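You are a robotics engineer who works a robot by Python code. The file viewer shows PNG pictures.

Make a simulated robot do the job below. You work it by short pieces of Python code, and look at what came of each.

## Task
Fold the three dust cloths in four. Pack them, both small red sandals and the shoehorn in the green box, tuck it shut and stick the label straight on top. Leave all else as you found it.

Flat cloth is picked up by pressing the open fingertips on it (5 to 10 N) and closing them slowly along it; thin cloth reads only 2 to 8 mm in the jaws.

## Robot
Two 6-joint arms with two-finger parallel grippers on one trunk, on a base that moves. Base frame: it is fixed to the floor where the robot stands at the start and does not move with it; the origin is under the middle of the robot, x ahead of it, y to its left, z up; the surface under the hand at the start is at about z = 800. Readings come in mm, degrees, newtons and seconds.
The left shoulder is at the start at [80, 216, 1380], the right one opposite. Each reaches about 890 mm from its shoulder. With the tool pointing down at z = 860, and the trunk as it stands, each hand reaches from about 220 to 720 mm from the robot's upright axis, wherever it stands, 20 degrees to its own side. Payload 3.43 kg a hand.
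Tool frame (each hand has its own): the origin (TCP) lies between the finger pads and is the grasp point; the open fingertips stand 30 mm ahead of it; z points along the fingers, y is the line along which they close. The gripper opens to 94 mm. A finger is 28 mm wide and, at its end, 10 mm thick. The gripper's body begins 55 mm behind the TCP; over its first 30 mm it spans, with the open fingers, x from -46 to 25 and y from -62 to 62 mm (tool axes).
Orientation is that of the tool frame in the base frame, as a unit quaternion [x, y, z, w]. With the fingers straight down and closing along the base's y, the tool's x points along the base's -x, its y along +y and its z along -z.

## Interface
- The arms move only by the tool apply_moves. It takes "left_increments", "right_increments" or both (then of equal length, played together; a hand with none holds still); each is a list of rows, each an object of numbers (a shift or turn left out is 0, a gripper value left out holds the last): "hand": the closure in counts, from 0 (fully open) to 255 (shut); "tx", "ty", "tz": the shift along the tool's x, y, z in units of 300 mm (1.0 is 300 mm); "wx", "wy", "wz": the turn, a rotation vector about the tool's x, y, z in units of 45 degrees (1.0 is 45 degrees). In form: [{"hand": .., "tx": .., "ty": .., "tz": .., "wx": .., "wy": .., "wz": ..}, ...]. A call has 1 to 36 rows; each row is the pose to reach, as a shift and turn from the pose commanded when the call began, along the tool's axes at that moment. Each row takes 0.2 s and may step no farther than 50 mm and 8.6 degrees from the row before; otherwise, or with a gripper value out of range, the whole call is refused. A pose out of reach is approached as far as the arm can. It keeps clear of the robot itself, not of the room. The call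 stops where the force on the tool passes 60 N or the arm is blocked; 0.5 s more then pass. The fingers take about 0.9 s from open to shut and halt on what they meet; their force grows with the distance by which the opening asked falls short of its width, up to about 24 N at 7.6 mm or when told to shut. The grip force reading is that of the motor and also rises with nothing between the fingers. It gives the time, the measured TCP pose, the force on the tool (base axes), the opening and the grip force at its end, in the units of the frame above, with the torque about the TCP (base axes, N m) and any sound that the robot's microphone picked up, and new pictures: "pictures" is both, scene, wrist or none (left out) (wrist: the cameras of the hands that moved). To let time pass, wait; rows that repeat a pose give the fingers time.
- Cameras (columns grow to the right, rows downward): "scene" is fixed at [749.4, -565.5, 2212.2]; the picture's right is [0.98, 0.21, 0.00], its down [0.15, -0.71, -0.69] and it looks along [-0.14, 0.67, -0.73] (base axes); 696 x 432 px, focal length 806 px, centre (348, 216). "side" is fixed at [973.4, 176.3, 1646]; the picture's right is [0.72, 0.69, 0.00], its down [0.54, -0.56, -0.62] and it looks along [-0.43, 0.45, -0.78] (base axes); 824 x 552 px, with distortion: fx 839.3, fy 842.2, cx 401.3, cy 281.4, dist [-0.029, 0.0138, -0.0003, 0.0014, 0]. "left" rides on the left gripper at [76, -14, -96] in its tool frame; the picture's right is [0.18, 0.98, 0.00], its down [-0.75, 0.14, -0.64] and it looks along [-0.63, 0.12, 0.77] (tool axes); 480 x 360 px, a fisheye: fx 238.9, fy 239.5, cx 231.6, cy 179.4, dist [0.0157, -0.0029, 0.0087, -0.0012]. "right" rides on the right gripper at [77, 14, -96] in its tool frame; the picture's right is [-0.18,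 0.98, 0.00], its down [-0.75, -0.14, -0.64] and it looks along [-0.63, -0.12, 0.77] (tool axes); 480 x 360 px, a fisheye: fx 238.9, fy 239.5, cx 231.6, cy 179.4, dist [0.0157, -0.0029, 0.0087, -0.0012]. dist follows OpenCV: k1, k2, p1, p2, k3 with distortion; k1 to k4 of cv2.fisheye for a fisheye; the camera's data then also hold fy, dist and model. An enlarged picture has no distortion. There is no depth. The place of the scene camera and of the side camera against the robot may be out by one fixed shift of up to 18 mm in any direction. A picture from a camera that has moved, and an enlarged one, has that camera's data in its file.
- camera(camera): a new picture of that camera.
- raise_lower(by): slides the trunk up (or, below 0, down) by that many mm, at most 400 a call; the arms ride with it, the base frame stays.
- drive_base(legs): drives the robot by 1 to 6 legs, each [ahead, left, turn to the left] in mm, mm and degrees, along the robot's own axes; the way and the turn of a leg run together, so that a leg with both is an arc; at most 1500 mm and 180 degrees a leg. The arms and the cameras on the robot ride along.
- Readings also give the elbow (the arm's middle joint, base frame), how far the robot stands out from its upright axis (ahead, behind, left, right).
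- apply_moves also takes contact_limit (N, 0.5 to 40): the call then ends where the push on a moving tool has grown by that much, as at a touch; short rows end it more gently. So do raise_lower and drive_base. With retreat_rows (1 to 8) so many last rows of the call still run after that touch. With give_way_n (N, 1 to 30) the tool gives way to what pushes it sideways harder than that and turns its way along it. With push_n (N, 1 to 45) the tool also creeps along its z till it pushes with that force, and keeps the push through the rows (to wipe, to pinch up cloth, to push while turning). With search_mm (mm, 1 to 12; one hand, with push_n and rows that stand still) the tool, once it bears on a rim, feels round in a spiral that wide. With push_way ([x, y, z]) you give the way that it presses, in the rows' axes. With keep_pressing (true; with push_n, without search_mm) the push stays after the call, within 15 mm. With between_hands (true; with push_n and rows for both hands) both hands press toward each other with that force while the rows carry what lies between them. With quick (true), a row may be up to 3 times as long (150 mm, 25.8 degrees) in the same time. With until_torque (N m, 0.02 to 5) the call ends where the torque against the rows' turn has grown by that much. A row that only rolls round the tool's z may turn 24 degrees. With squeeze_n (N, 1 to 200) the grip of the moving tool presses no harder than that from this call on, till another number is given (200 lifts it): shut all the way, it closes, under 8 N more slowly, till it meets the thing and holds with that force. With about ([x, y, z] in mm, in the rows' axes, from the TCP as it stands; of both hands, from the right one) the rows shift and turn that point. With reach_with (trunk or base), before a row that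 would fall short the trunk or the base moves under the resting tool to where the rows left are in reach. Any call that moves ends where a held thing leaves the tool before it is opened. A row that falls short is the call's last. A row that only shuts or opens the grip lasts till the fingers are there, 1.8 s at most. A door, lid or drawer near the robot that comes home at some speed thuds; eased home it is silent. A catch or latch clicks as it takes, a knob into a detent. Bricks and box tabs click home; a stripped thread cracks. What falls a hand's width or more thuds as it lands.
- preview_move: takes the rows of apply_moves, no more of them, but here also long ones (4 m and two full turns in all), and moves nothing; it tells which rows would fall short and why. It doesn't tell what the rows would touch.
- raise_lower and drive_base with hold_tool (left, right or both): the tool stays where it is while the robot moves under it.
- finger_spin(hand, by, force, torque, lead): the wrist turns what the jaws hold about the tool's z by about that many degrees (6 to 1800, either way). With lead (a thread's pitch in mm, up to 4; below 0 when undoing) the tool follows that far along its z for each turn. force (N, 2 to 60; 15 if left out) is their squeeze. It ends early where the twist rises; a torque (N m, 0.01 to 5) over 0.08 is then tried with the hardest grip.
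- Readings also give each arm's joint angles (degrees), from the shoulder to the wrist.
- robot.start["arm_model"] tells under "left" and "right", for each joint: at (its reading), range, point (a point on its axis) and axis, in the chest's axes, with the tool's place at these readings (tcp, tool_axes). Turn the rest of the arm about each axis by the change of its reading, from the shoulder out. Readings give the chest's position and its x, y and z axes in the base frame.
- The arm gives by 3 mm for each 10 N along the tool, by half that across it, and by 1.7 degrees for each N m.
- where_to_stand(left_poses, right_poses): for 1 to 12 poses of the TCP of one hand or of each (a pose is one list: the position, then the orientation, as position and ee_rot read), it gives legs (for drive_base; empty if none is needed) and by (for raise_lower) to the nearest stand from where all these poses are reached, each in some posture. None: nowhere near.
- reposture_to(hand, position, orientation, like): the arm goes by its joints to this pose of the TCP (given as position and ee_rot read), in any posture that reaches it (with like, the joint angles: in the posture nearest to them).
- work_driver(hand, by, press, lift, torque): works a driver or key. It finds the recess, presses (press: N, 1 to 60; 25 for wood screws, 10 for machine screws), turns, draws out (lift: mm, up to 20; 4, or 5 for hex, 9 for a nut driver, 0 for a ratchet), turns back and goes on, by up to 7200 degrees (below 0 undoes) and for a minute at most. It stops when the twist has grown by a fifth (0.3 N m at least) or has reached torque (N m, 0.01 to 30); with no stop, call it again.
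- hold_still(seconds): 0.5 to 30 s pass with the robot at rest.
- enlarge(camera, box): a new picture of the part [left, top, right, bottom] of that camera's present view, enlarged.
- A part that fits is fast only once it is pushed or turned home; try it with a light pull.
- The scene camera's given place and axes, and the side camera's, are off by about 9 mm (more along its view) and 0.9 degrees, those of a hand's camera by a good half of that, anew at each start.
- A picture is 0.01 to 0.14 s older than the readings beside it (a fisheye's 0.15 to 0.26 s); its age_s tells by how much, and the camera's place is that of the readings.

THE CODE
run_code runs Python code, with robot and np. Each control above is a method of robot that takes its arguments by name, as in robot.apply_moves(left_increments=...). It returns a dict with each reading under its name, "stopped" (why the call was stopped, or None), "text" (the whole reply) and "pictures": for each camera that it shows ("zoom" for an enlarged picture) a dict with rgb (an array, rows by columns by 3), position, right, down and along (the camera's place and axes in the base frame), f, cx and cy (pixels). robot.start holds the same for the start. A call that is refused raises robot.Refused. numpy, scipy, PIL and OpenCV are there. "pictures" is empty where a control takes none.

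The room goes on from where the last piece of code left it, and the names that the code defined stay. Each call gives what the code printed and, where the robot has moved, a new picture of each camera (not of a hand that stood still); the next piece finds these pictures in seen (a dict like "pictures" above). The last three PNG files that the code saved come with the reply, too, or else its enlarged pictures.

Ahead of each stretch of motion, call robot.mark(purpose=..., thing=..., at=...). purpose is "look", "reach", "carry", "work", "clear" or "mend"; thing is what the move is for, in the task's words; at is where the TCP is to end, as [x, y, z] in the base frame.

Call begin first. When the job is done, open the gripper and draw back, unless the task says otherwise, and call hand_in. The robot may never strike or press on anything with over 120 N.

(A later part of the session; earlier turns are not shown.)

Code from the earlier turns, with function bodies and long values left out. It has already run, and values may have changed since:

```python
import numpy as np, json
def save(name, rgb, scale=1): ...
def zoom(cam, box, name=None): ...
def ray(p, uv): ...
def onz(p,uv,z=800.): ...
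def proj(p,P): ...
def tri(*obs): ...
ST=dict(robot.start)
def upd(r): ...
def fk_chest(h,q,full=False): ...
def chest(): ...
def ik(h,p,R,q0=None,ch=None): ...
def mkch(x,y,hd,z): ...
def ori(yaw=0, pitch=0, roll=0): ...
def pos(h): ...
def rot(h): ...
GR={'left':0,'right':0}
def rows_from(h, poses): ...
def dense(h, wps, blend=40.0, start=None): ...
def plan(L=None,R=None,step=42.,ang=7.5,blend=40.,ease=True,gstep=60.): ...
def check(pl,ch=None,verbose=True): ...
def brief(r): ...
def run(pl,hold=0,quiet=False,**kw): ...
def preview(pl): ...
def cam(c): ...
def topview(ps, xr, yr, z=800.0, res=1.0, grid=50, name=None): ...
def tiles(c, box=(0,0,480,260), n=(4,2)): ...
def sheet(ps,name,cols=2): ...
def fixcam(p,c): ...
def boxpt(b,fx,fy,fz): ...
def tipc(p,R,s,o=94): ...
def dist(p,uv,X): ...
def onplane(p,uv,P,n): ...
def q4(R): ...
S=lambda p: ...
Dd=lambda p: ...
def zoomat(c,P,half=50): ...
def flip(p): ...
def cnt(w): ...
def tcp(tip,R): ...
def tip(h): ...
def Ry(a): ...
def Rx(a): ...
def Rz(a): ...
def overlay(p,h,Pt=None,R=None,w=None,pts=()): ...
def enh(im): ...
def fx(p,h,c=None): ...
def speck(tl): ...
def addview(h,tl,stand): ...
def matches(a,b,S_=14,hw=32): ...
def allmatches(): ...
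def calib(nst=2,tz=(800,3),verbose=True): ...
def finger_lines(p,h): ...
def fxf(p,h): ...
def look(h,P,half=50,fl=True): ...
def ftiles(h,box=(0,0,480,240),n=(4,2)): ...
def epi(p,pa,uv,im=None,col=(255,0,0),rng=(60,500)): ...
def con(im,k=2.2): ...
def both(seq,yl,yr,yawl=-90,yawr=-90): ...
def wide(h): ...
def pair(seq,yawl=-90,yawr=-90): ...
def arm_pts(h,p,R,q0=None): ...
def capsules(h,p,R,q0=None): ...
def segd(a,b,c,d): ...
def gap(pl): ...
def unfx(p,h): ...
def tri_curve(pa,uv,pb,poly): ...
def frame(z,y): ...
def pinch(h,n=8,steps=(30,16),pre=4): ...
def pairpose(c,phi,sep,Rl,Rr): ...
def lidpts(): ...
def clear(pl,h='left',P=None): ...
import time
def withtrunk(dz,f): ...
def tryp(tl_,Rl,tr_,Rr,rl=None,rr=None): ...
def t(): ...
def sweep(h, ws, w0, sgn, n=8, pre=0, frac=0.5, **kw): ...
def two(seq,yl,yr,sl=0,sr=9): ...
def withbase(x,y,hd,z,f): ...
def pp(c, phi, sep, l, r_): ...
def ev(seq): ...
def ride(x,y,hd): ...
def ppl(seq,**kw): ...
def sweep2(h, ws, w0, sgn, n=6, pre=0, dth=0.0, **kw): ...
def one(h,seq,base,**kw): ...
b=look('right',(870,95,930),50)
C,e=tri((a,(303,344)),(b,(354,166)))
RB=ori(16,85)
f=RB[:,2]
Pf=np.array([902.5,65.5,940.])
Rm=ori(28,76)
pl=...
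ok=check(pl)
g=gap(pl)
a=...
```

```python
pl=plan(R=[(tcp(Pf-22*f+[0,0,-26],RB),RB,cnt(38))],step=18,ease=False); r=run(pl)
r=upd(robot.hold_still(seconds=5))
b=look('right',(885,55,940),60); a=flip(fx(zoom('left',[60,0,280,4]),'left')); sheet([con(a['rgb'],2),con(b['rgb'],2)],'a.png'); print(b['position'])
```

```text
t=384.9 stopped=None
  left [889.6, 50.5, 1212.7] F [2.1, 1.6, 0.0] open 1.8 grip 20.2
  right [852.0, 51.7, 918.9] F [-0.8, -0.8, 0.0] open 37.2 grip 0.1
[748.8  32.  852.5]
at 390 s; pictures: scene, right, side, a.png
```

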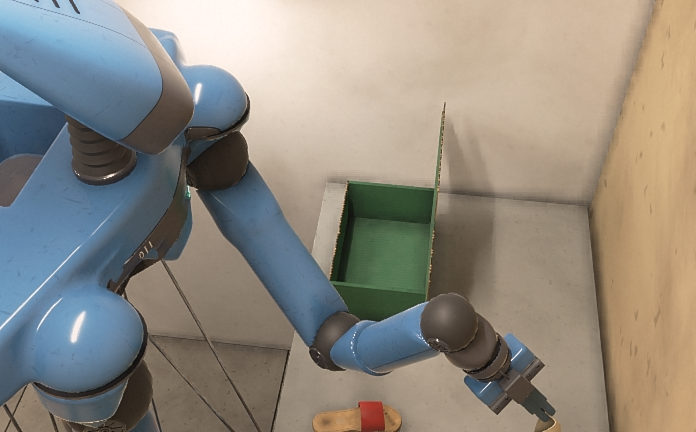

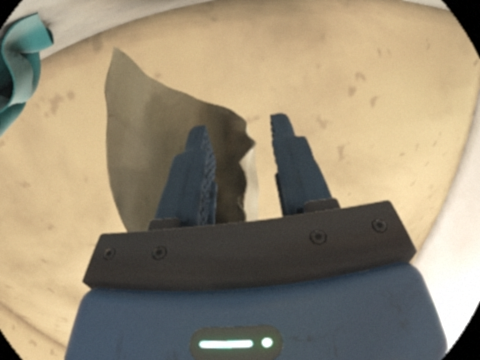

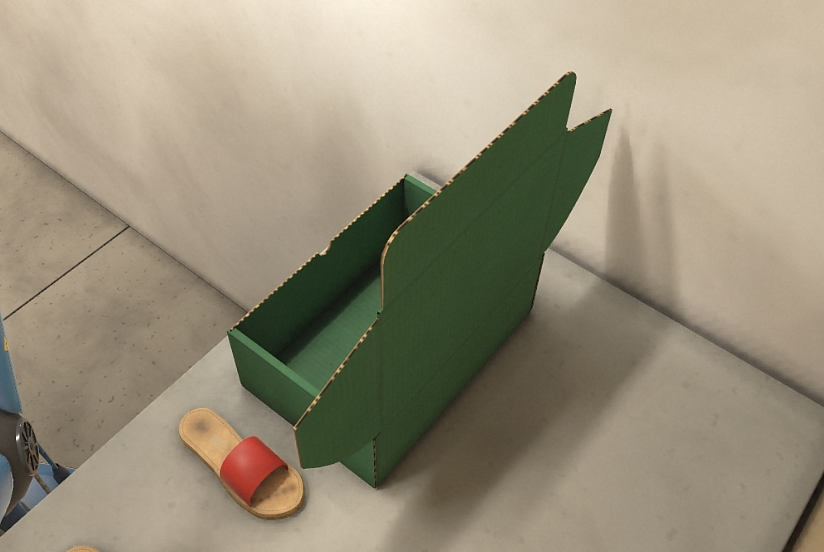

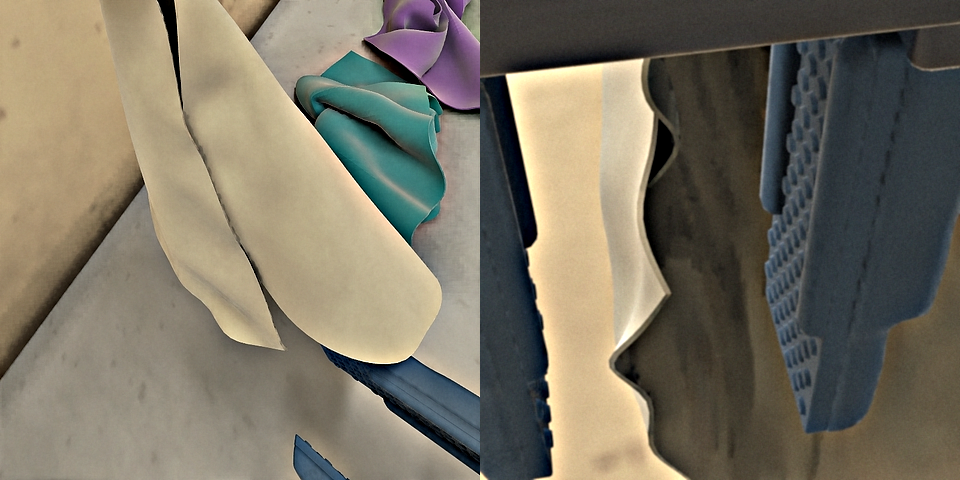

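```python
C,e=tri((a,(284,350)),(b,(189,293))); print(C,e)
for uv in [(255,345),(228,335),(205,305),(182,286)]: print('low',uv,tri_curve(a,uv,b,[(189,293),(160,330),(133,360),(150,390),(170,415),(172,450),(200,478)]))
for uv in [(275,300),(295,325),(320,345),(360,360)]: print('inner',uv,tri_curve(a,uv,b,[(168,187),(195,160),(198,135),(180,110),(168,85),(168,60),(160,-60),(170,-200)]))
print(tip('right'))
```

```text
[890.2  61.7 937.1] [1. 1.]
low (255, 345) (array([911. ,  70.2, 912. ]), np.float64(0.006976820493722087))
low (228, 335) (array([912.3,  80. , 938.8]), np.float64(0.7245966039565901))
low (205, 305) (array([927.5,  81.5, 940.7]), np.float64(0.002058924204149339))
low (182, 286) (array([936.7,  86.5, 951.7]), np.float64(0.08690084336948162))
inner (275, 300) (array([890.5,  54.6, 967.2]), np.float64(0.013460046249328835))
inner (295, 325) (array([882.4,  54.1, 959.6]), np.float64(0.01993746419030002))
inner (320, 345) (array([871. ,  51.9, 961.3]), np.float64(0.0006919545541238768))
inner (360, 360) (array([852.4,  47.2, 980.2]), np.float64(0.008152007988949186))
[880.8  60.2 916.1]
at 390 s; pictures: none, as the robot has not moved
```

```python
RB=ori(20,86); f=RB[:,2]; Pf=np.array([906.5,72,939.])
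pl=plan(R=[(tcp(Pf+[-2,0,-22],RB),RB,cnt(34)),(tcp(Pf,RB),RB,cnt(34))],step=14,ang=6,blend=8,ease=False)
ok=check(pl); g=gap(pl)
r=run(pl,hold=1)
b=look('right',Pf-8*f,45); a=look('left',Pf-8*f,40) if False else flip(fx(zoom('left',[90,0,230,4]),'left')); sheet([con(a['rgb'],2),con(b['rgb'],2)],'a.png')
```

```text
right 4 rows; worst ik err 0.0 
   qmin [ -20.9   -1.6    0.    85.1 -119.9   -3.6    8.9] qmax [-19.7   0.6   0.   88.5  -8.9  -1.1 120. ] 
   qend [-19.7   0.5   0.   88.5  -8.9  -3.    8.9]
least gap between arms 142 (parts 0,1) at row 3
t=391.8 stopped=None
  left [889.7, 50.6, 1212.6] F [0.7, 2.1, -0.5] open 1.8 grip 20.7
  right [875.5, 60.7, 925.5] F [-1.2, -0.9, -0.6] open 34.2 grip 0.0
at 392 s; pictures: scene, right, side, a.png
```

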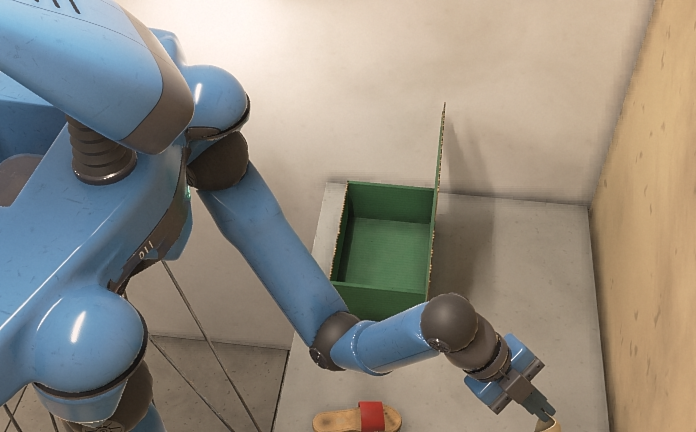

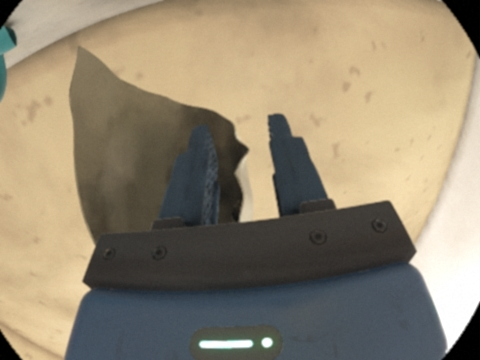

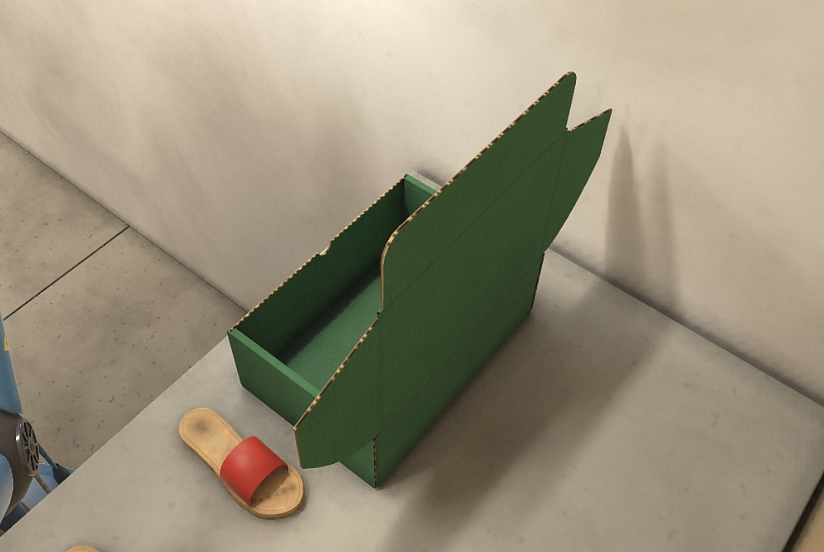

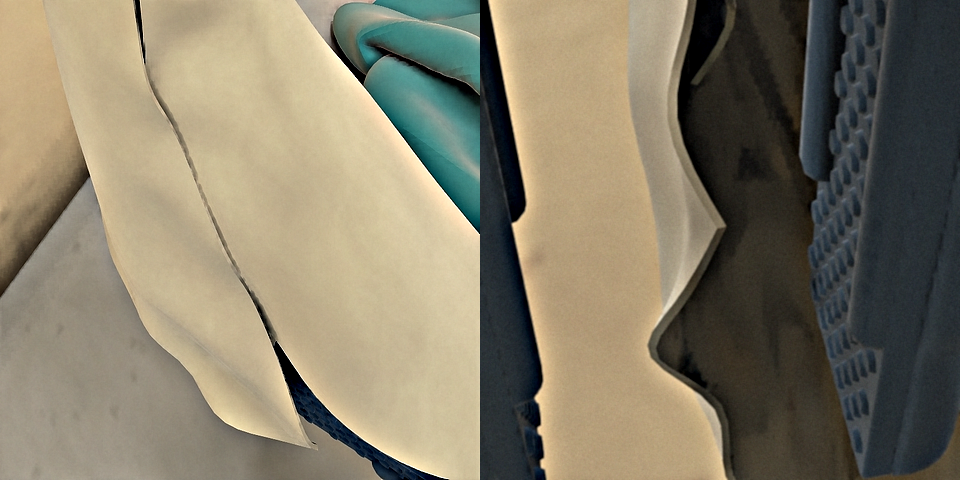

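```python
print([l for l in r['text'].split('\n') if 'short' in l or 'joint angles' in l])
RB=ori(17,78); Pf=np.array([906,71,936.])
pl=plan(R=[(tcp(Pf,RB),RB,cnt(34))],step=8,ang=3,ease=False)
ok=check(pl); pv=robot.preview_move(right_increments=rows_from('right',pl['right'])); print(pv['text'])
if 'short' not in pv['text']:
    r=run(pl,hold=1)
    b=look('right',Pf-8*f,45); a=flip(fx(zoom('left',[90,0,230,4]),'left')); sheet([con(a['rgb'],2),con(b['rgb'],2)],'a.png'); print(tip('right'))
```

```text
['left_joint angles: [-32.0, 42.6, 0.0, 104.7, -21.3, -108.4, -32.5]', 'right_joint angles: [-20.0, 0.4, 0.0, 85.8, -86.4, -1.1, 86.6]', "right hand out of reach, approached as far as the arm can: row 3 (row 3: the arm can't take that pose from this posture; short by 4.0 mm and 0.0 degrees)"]
right 3 rows; worst ik err 0.0 
   qmin [-21.5   0.3   0.   88.5 -24.3 -17.1  18.1] qmax [-20.5   0.8   0.   93.5 -17.8  -5.9  24.5] 
   qend [-21.5   0.8   0.   93.5 -17.8 -17.1  18.1]
right hand would fall short: row 1, 2, 3 (row 1: the arm can't take that pose from this posture; short by 6.0 mm and 3.0 degrees; another posture of the arm reaches the last pose; with reach_with the robot looks for a place from which the rows are in reach)
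at 392 s; pictures: scene, side
```

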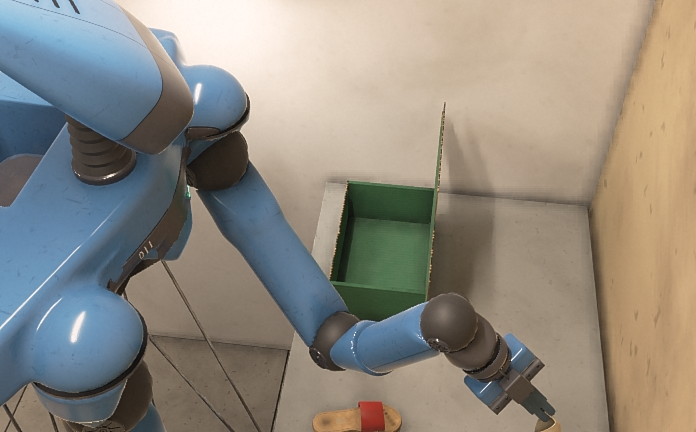

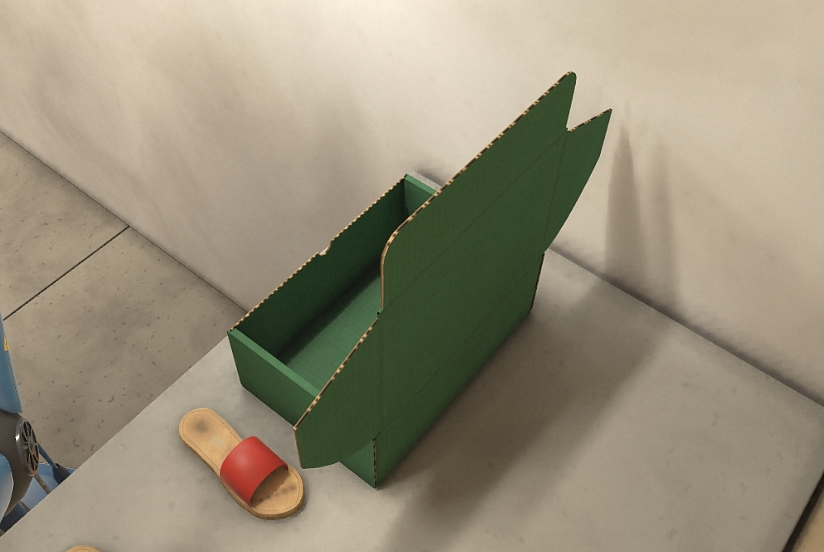

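```python
dlt=tip('right')-np.array([906.5,72,939.]); print(dlt)
robot.mark(purpose='mend',thing='cream dust cloth, lower the corner into the right jaws',at=list(pos('left')+dlt))
pl=plan(L=[(pos('left')+dlt,rot('left'))],step=6,ease=False); r=run(pl,hold=1)
b=look('right',tip('right')-8*rot('right')[:,2],45); a=flip(fx(zoom('left',[90,0,230,4]),'left')); sheet([con(a['rgb'],2),con(b['rgb'],2)],'a.png')
```

```text
[ -2.8  -1.2 -15.5]
t=393.1 stopped=None
  left [886.9, 49.8, 1197.0] F [-0.2, 0.9, 0.4] open 1.8 grip 20.5
  right [875.5, 60.6, 925.4] F [-1.3, -1.0, -0.5] open 34.2 grip 0.1
at 393 s; pictures: scene, left, side, a.png
```

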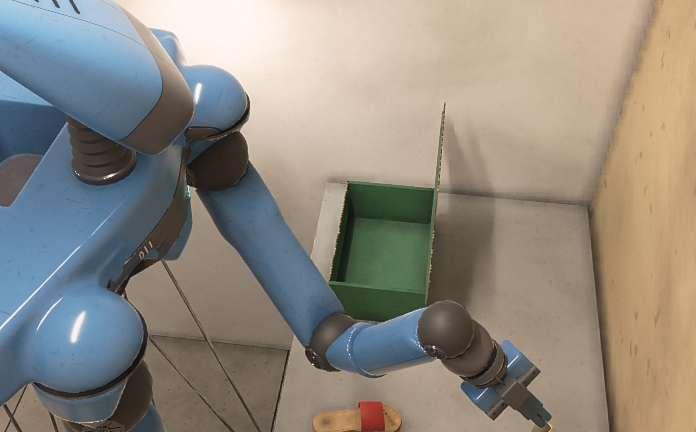

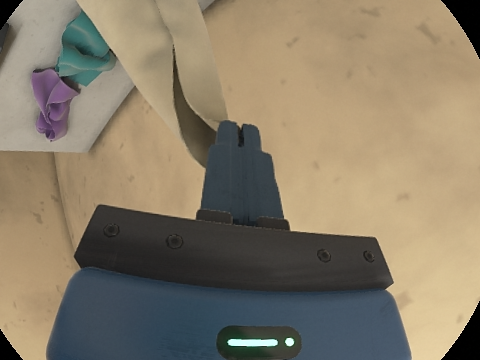

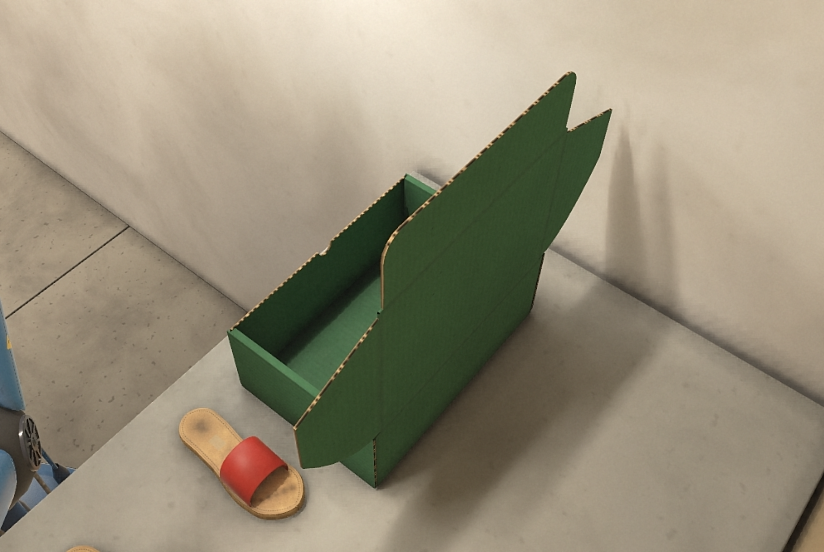

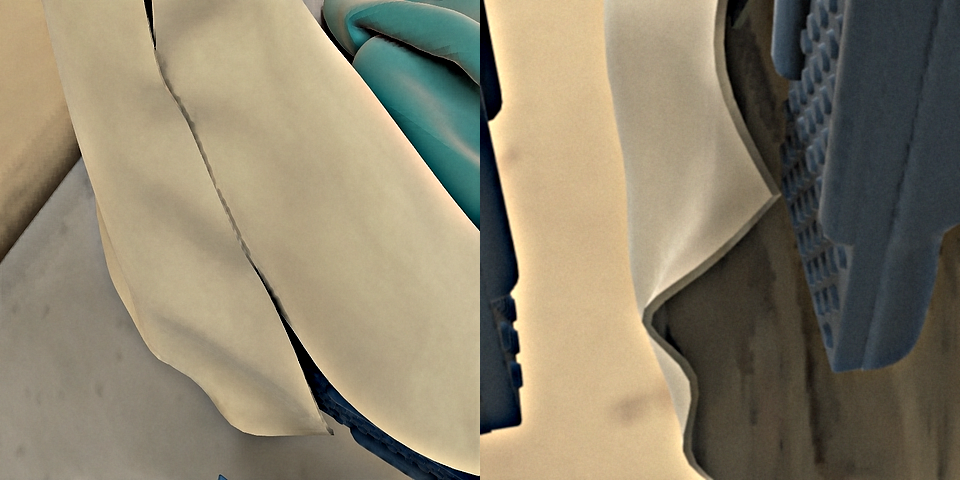

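```python
r=upd(robot.apply_moves(right_increments=[dict(tx=0.,hand=255)])); GR['right']=255; brief(r)
b=look('right',tip('right')-8*rot('right')[:,2],45); a=flip(fx(zoom('left',[90,0,230,4]),'left')); sheet([con(a['rgb'],2),con(b['rgb'],2)],'a.png')
print(ST['left_joint angles'],ST['right_joint angles'])
```

```text
t=395.7 stopped=None
  left [887.1, 49.8, 1196.9] F [-0.1, 0.9, 0.5] open 1.8 grip 20.0
  right [875.7, 60.6, 925.3] F [-1.3, -0.9, -0.6] open 2.1 grip 24.1
[-32.3, 40.5, 0.0, 105.1, -21.2, -106.9, -31.8] [-19.9, 0.4, 0.0, 85.7, -86.4, -1.1, 86.6]
at 396 s; pictures: scene, right, side, a.png
```

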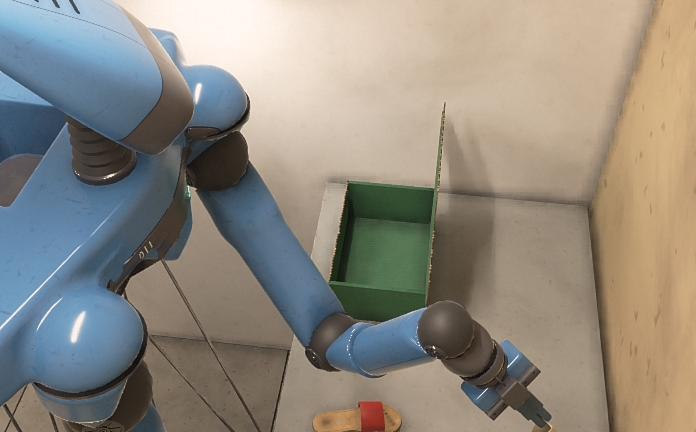

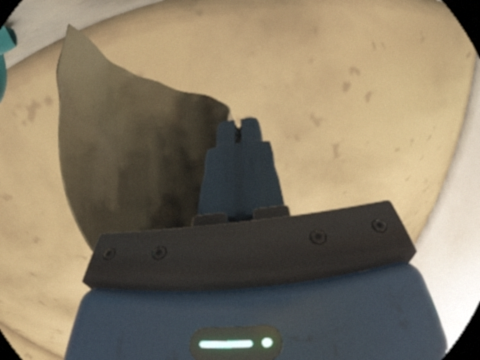

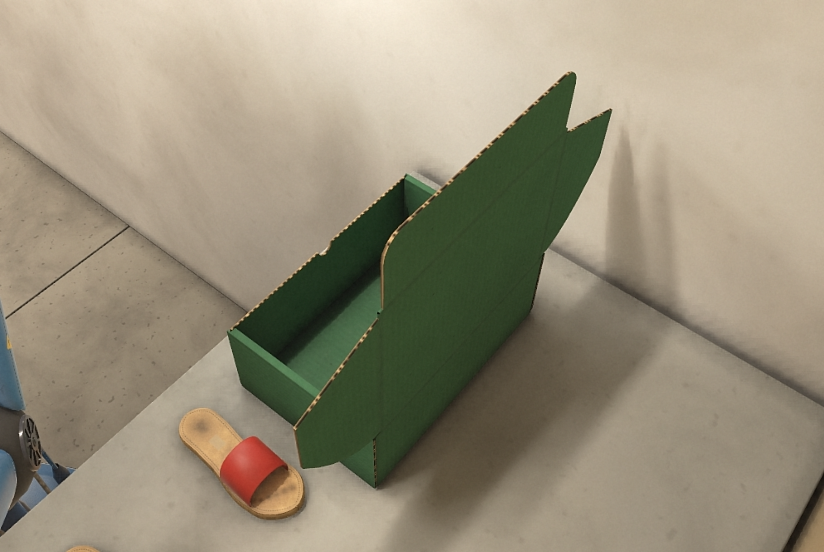

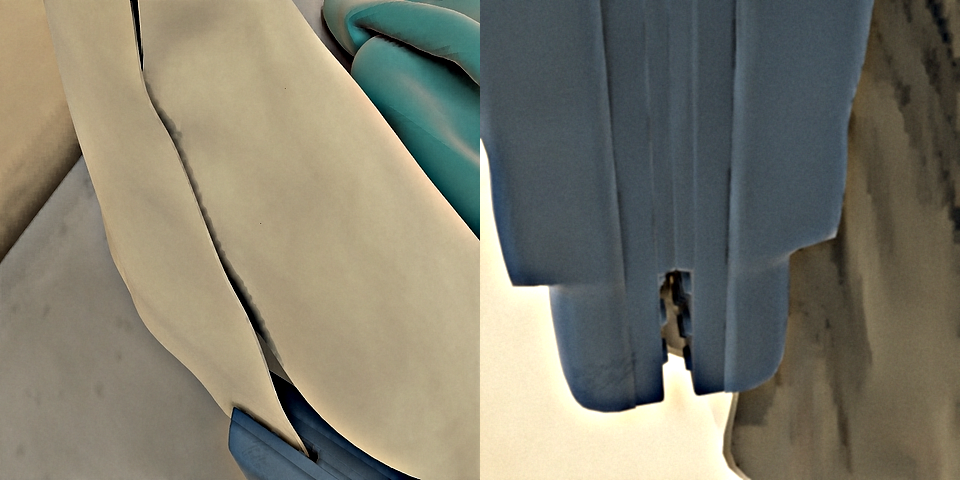

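```python
RSr=Ry(35)@ori(90); RSlT=Rx(-28)@Ry(35)@ori(90)
Wl=[((907,52,1172),rot('left')),((905,70,1168),Ry(42)@ori(-35)),((895,120,1158),Ry(42)@ori(0)),((882,180,1140),Rx(-12)@Ry(38)@ori(45)),((870,228,1115),RSlT)]
Wr=[((903,70,928),ori(9,85)),((898,55,940),ori(8,68)),((888,20,965),Ry(25)@ori(35,40)),((878,-5,1035),Ry(33)@ori(70,18)),((870,-10,1112),RSr)]
pl=plan(L=[(tcp(t_,R_),R_) for t_,R_ in Wl],R=[(tcp(t_,R_),R_) for t_,R_ in Wr],step=30,ang=7,blend=30)
ok=check(pl); g=gap(pl); c=clear(pl)
print('sep',[int(np.linalg.norm((l[0]+30*l[1][:,2])-(r_[0]+30*r_[1][:,2]))) for l,r_ in zip(pl['left'],pl['right'])])
pv=robot.preview_move(left_increments=rows_from('left',pl['left']),right_increments=rows_from('right',pl['right'])); print(pv['text'])
```

```text
left 26 rows; worst ik err 0.0 
   qmin [ -32.2   23.8    0.   105.1  -21.3 -111.4  -32. ] qmax [   2.2   40.3    0.   122.    25.6 -106.6  112.2] 
   qend [   2.2   23.8    0.   122.    25.6 -106.6  112.2]
right 26 rows; worst ik err 0.0 
   qmin [ -26.3    0.3    0.    86.2  -81.6 -113.5  -79.7] qmax [ -8.   27.7   0.  120.   15.8  -6.8  82.1] 
   qend [ -17.1   27.7    0.   119.9  -11.  -113.5  -79.7]
least gap between arms 96 (parts 0,1) at row 3
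left arm to obstacle: 77 (part 1, row 25)
sep [249, 242, 237, 231, 225, 221, 218, 215, 213, 211, 209, 207, 206, 205, 205, 207, 208, 210, 212, 214, 216, 220, 224, 229, 234, 238]
every row is in reach
at 397 s; pictures: scene, side
```

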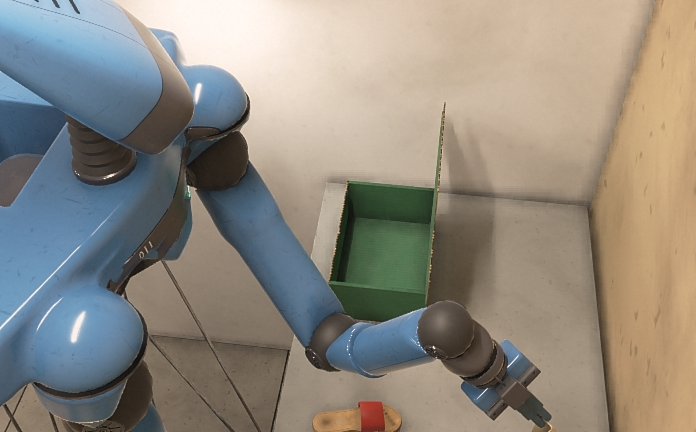

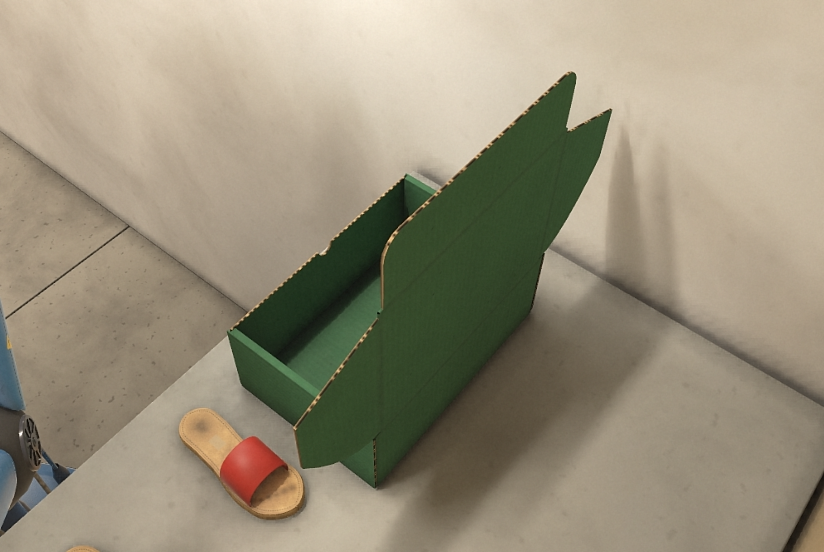

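```python
robot.mark(purpose='mend',thing='cream dust cloth, spread it between the hands',at=list(tcp((870,228,1115),RSlT)))
r=run(pl,hold=2); time.sleep(1.5)
a=look('left',(880,200,960),100); b=look('right',(880,90,950),110); c=S(zoom('scene',[470,300,620,432]))
sheet([con(a['rgb'],2),con(b['rgb'],2)],'a.png'); save('b.png',con(c['rgb'],2)); print(a['position'],b['position'])
```

```text
t=402.6 stopped=None
  left [853.5, 239.4, 1137.6] F [-0.3, -0.4, 0.7] open 1.8 grip 20.6
  right [852.2, -11.1, 1136.6] F [3.1, 0.4, 1.2] open 2.1 grip 23.6
[ 808.6  213.7 1253.6] [ 787.3  -86.  1211.2]
at 405 s; pictures: scene, right, left, side, a.png, b.png
```

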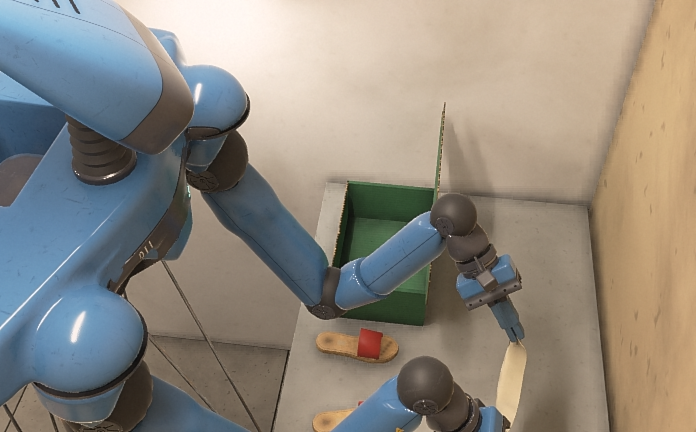

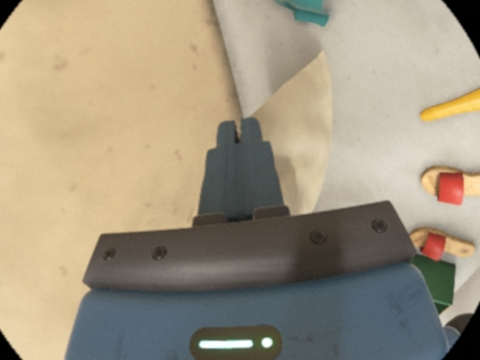

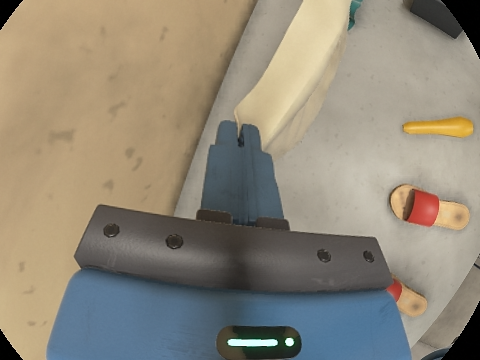

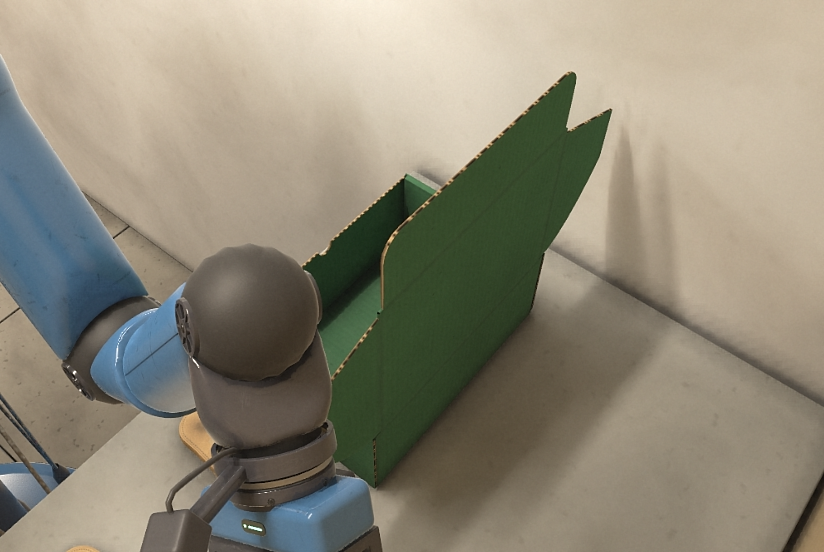

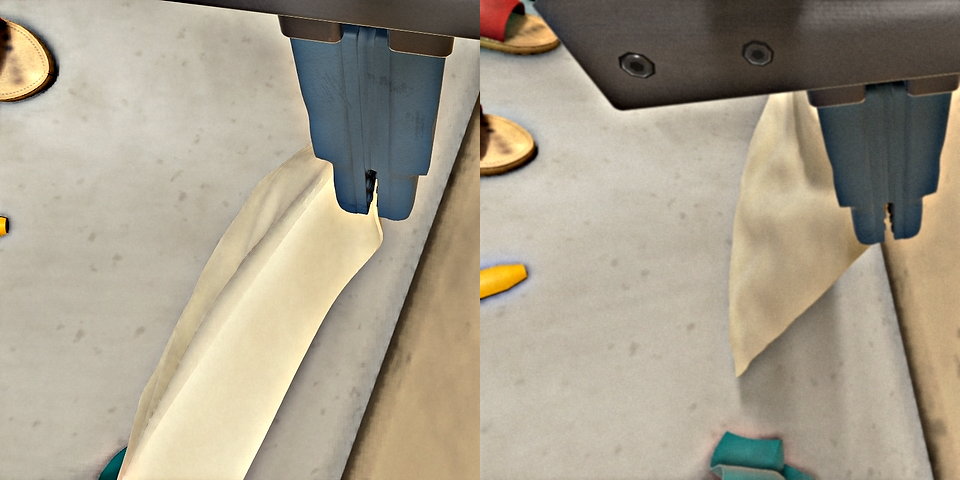

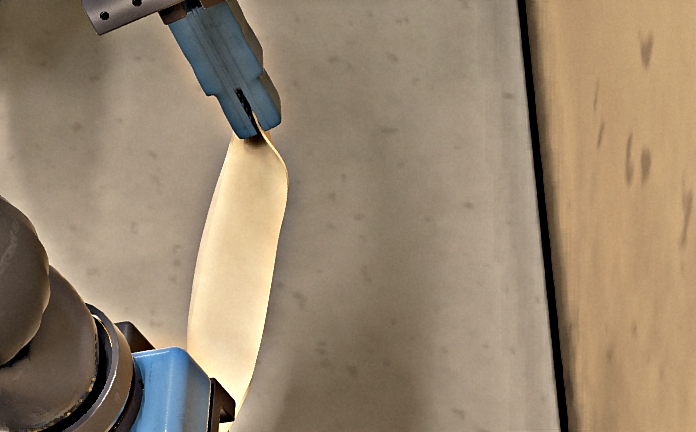

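```python
RSlT=Rx(-52)@Ry(28)@ori(90)
robot.mark(purpose='mend',thing='cream dust cloth, pull the top edge straight',at=list(tcp((870,236,1116),RSlT)))
pl=plan(L=[(tcp((870,232,1116),RSlT),RSlT)],R=[(tcp((870,-18,1112),RSr),RSr)],step=20,ang=6)
ok=check(pl); g=gap(pl); c=clear(pl)
if ok and c>10:
    r=run(pl,hold=2); time.sleep(1.5)
    a=look('left',(880,200,960),110); b=look('right',(880,90,950),110); c=S(zoom('scene',[470,300,620,432]))
    sheet([con(a['rgb'],2),con(b['rgb'],2)],'a.png'); save('b.png',con(c['rgb'],2)); print(a['position'],b['position'])
```

```text
left 6 rows; worst ik err 0.0 
   qmin [   3.3   23.2    0.   112.6   28.2 -106.3  113. ] qmax [  12.5   23.9    0.   121.2   53.  -100.5  118.3] 
   qend [  12.5   23.2    0.   112.6   53.  -100.5  118.3]
right 6 rows; worst ik err 0.0 
   qmin [ -16.8   27.4    0.   120.1  -10.8 -113.7  -80.4] qmax [ -16.    27.6    0.   120.4  -10.4 -113.6  -79.7] 
   qend [ -16.    27.4    0.   120.4  -10.4 -113.6  -80.4]
least gap between arms 159 (parts 6,3) at row 0
left arm to obstacle: 14 (part 1, row 5)
t=406.2 stopped=None
  left [855.4, 253.0, 1131.9] F [-0.9, -0.8, 0.2] open 1.8 grip 19.5
  right [853.1, -17.4, 1136.6] F [0.8, 0.9, -1.8] open 2.1 grip 24.2
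[ 822.   281.4 1251.5] [ 788.   -92.6 1211.1]
at 406 s; pictures: scene, right, left, side, a.png, b.png
```

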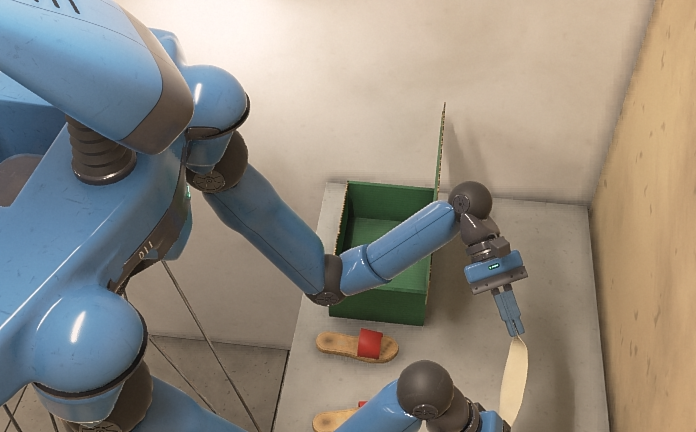

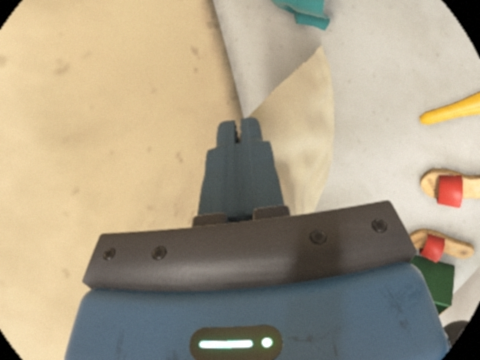

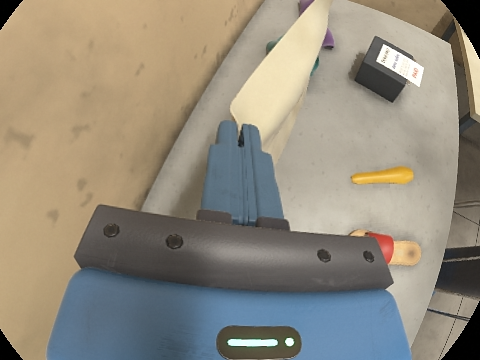

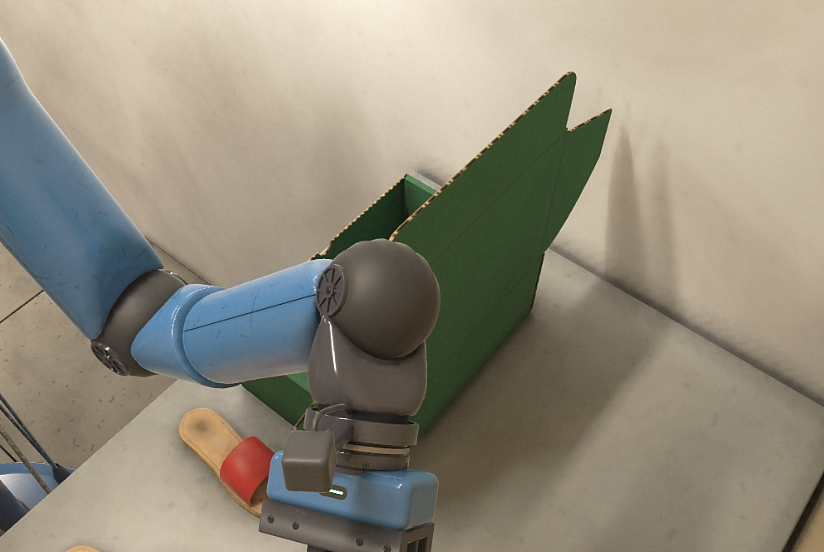

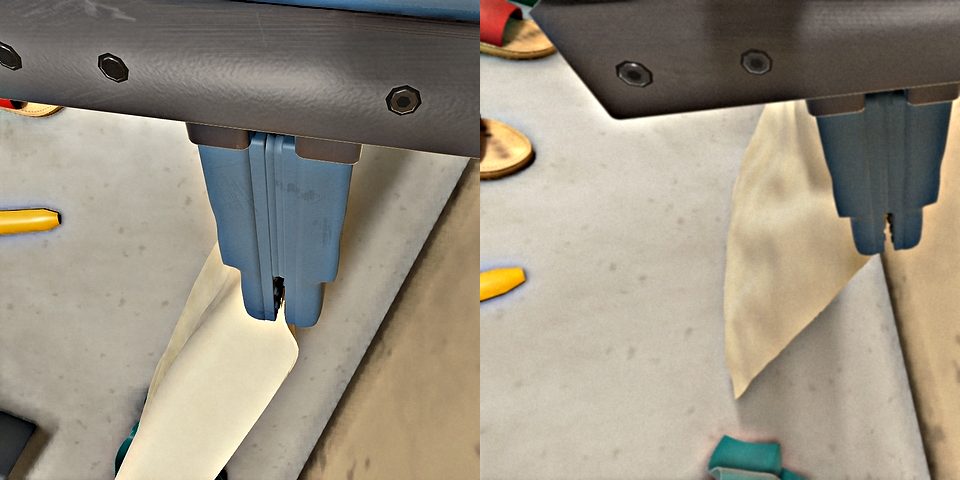

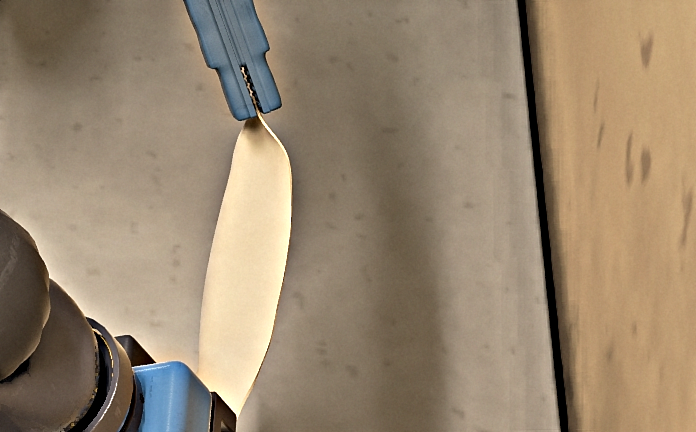

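```python
pl=plan(R=[(tcp((870,-28,1112),RSr),RSr)],step=5,ease=False)
r=run(pl,hold=2); time.sleep(1.0)
a=look('left',(880,200,960),110); b=look('right',(880,150,900),70); c=S(zoom('scene',[470,300,620,432]))
sheet([con(a['rgb'],2),con(b['rgb'],2)],'a.png'); save('b.png',con(c['rgb'],2))
```

```text
t=407.3 stopped=None
  left [855.5, 252.8, 1132.0] F [-0.9, -1.5, 0.4] open 1.8 grip 20.8
  right [852.4, -27.9, 1137.0] F [0.8, 0.8, -1.5] open 2.1 grip 24.2
at 407 s; pictures: scene, right, side, a.png, b.png
```

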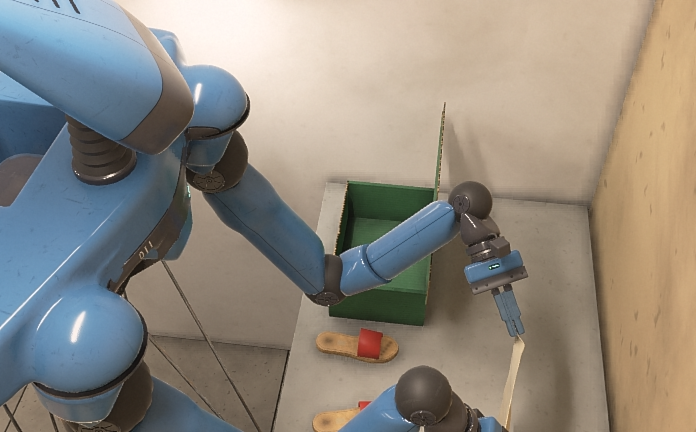

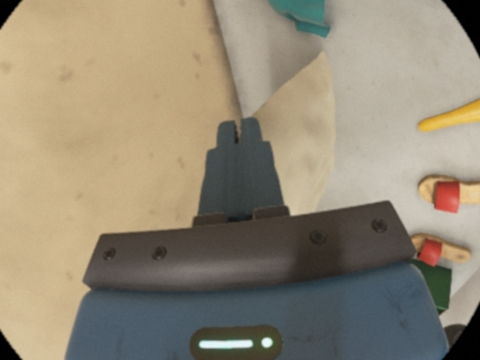

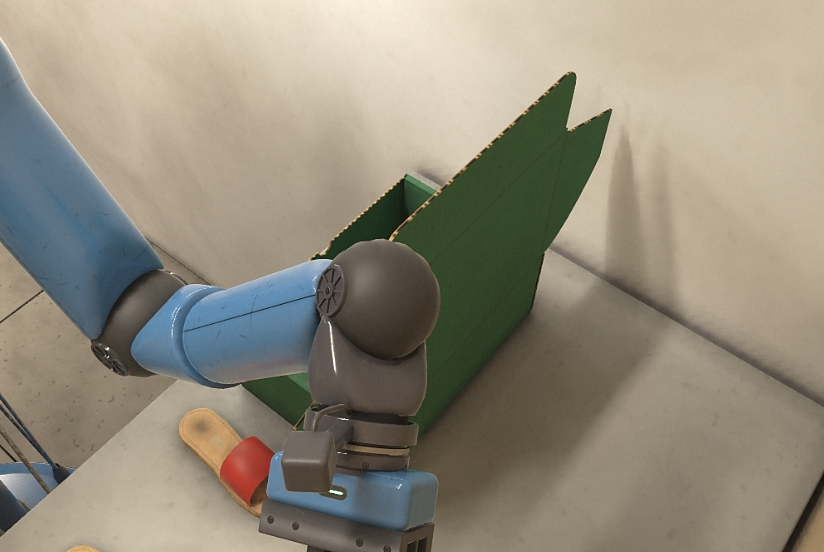

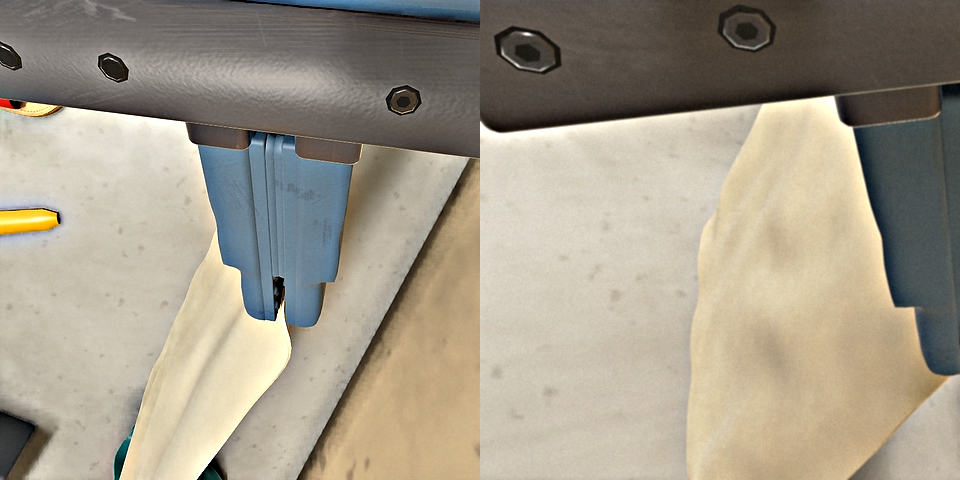

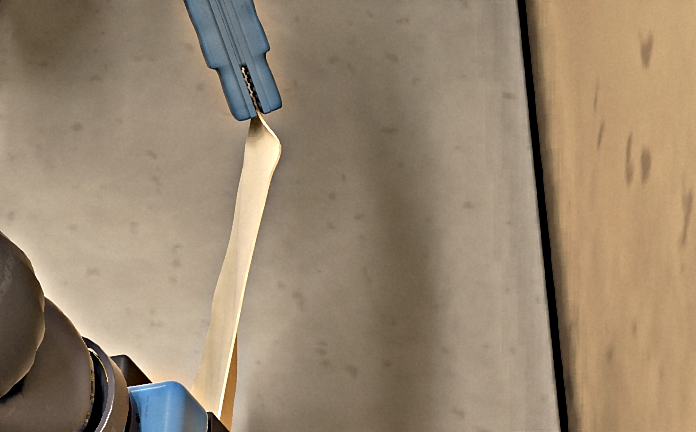

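```python
def two2(seq,yl,yr):
    L=[];R=[]
    for x,z,pt,tl_,dx,dz in seq:
        Rl=Rx(-tl_)@Ry(pt)@ori(90); Rr=Ry(pt)@ori(90)
        L.append((tcp((x+dx,yl,z+dz),Rl),Rl)); R.append((tcp((x,yr,z),Rr),Rr))
    return dict(L=L,R=R)
print(chest()[0])
seq=[(805,1098,38,35,0,10),(738,1078,40,30,0,12),(772,1050,37,26,0,12),(855,997,34,22,3,11),(935,940,32,22,5,10)]
pl=plan(**two2(seq,229,-28),step=24,blend=40)
ok=check(pl); g=gap(pl); c=clear(pl)
```

```text
[ 269.3   81.7 1360.1]
left 17 rows; worst ik err 0.0 
   qmin [  -0.1    2.4    0.    93.6   18.5 -104.    98.6] qmax [ 11.8  21.2   0.  144.6  49.9 -81.4 118.2] 
   qend [ -0.1  21.1   0.   93.6  19.1 -81.4  98.6]
right 17 rows; worst ik err 0.0 
   qmin [ -22.1    5.8    0.    93.8  -15.5 -114.2  -81.2] qmax [-12.2  25.4   0.  143.   -6.8 -84.1 -77.2] 
   qend [-12.2  21.6   0.   93.8  -6.8 -84.1 -78.3]
least gap between arms 156 (parts 6,3) at row 12
left arm to obstacle: 3 (part 1, row 16)
at 407 s; pictures: none, as the robot has not moved
```

```python
seq=[(805,1098,38,33,0,10),(738,1078,40,27,0,11),(772,1050,37,22,0,10),(855,997,34,16,3,8),(935,940,32,13,4,7)]
pl=plan(**two2(seq,229,-28),step=24,blend=40)
ok=check(pl); g=gap(pl); c=clear(pl)
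if ok and c>14:
    robot.mark(purpose='work',thing='cream dust cloth, lay out the lower half',at=[920,235,970])
    r=run(pl,hold=1)
    topview(wide('left'),(700,980),(-80,300),802,0.5,20,'a.png'); topview(wide('right'),(700,980),(-80,300),802,0.5,20,'b.png')
    c=S(zoom('scene',[420,370,580,432])); save('c.png',con(c['rgb'],2)); print(tip('left'),tip('right'))
```

```text
left 17 rows; worst ik err 0.0 
   qmin [  -3.7    3.     0.    94.4    9.5 -105.2   98.3] qmax [ 11.7  21.4   0.  145.   49.6 -82.8 118.1] 
   qend [ -3.7  21.4   0.   94.4   9.5 -82.8  98.3]
right 17 rows; worst ik err 0.0 
   qmin [ -22.1    5.8    0.    93.8  -15.5 -114.2  -81.2] qmax [-12.2  25.5   0.  143.   -6.8 -84.1 -77.2] 
   qend [-12.2  21.6   0.   93.8  -6.8 -84.1 -78.3]
least gap between arms 134 (parts 6,3) at row 16
left arm to obstacle: 24 (part 1, row 0)
t=411.5 stopped=None
  left [922.8, 234.0, 972.3] F [1.6, -0.1, -0.5] open 1.8 grip 20.8
  right [918.6, -27.6, 965.5] F [1.5, 3.0, -1.0] open 2.1 grip 24.1
[938.7 228.1 947.5] [934.6 -27.6 940.1]
at 411 s; pictures: scene, right, left, side, a.png, b.png, c.png
```

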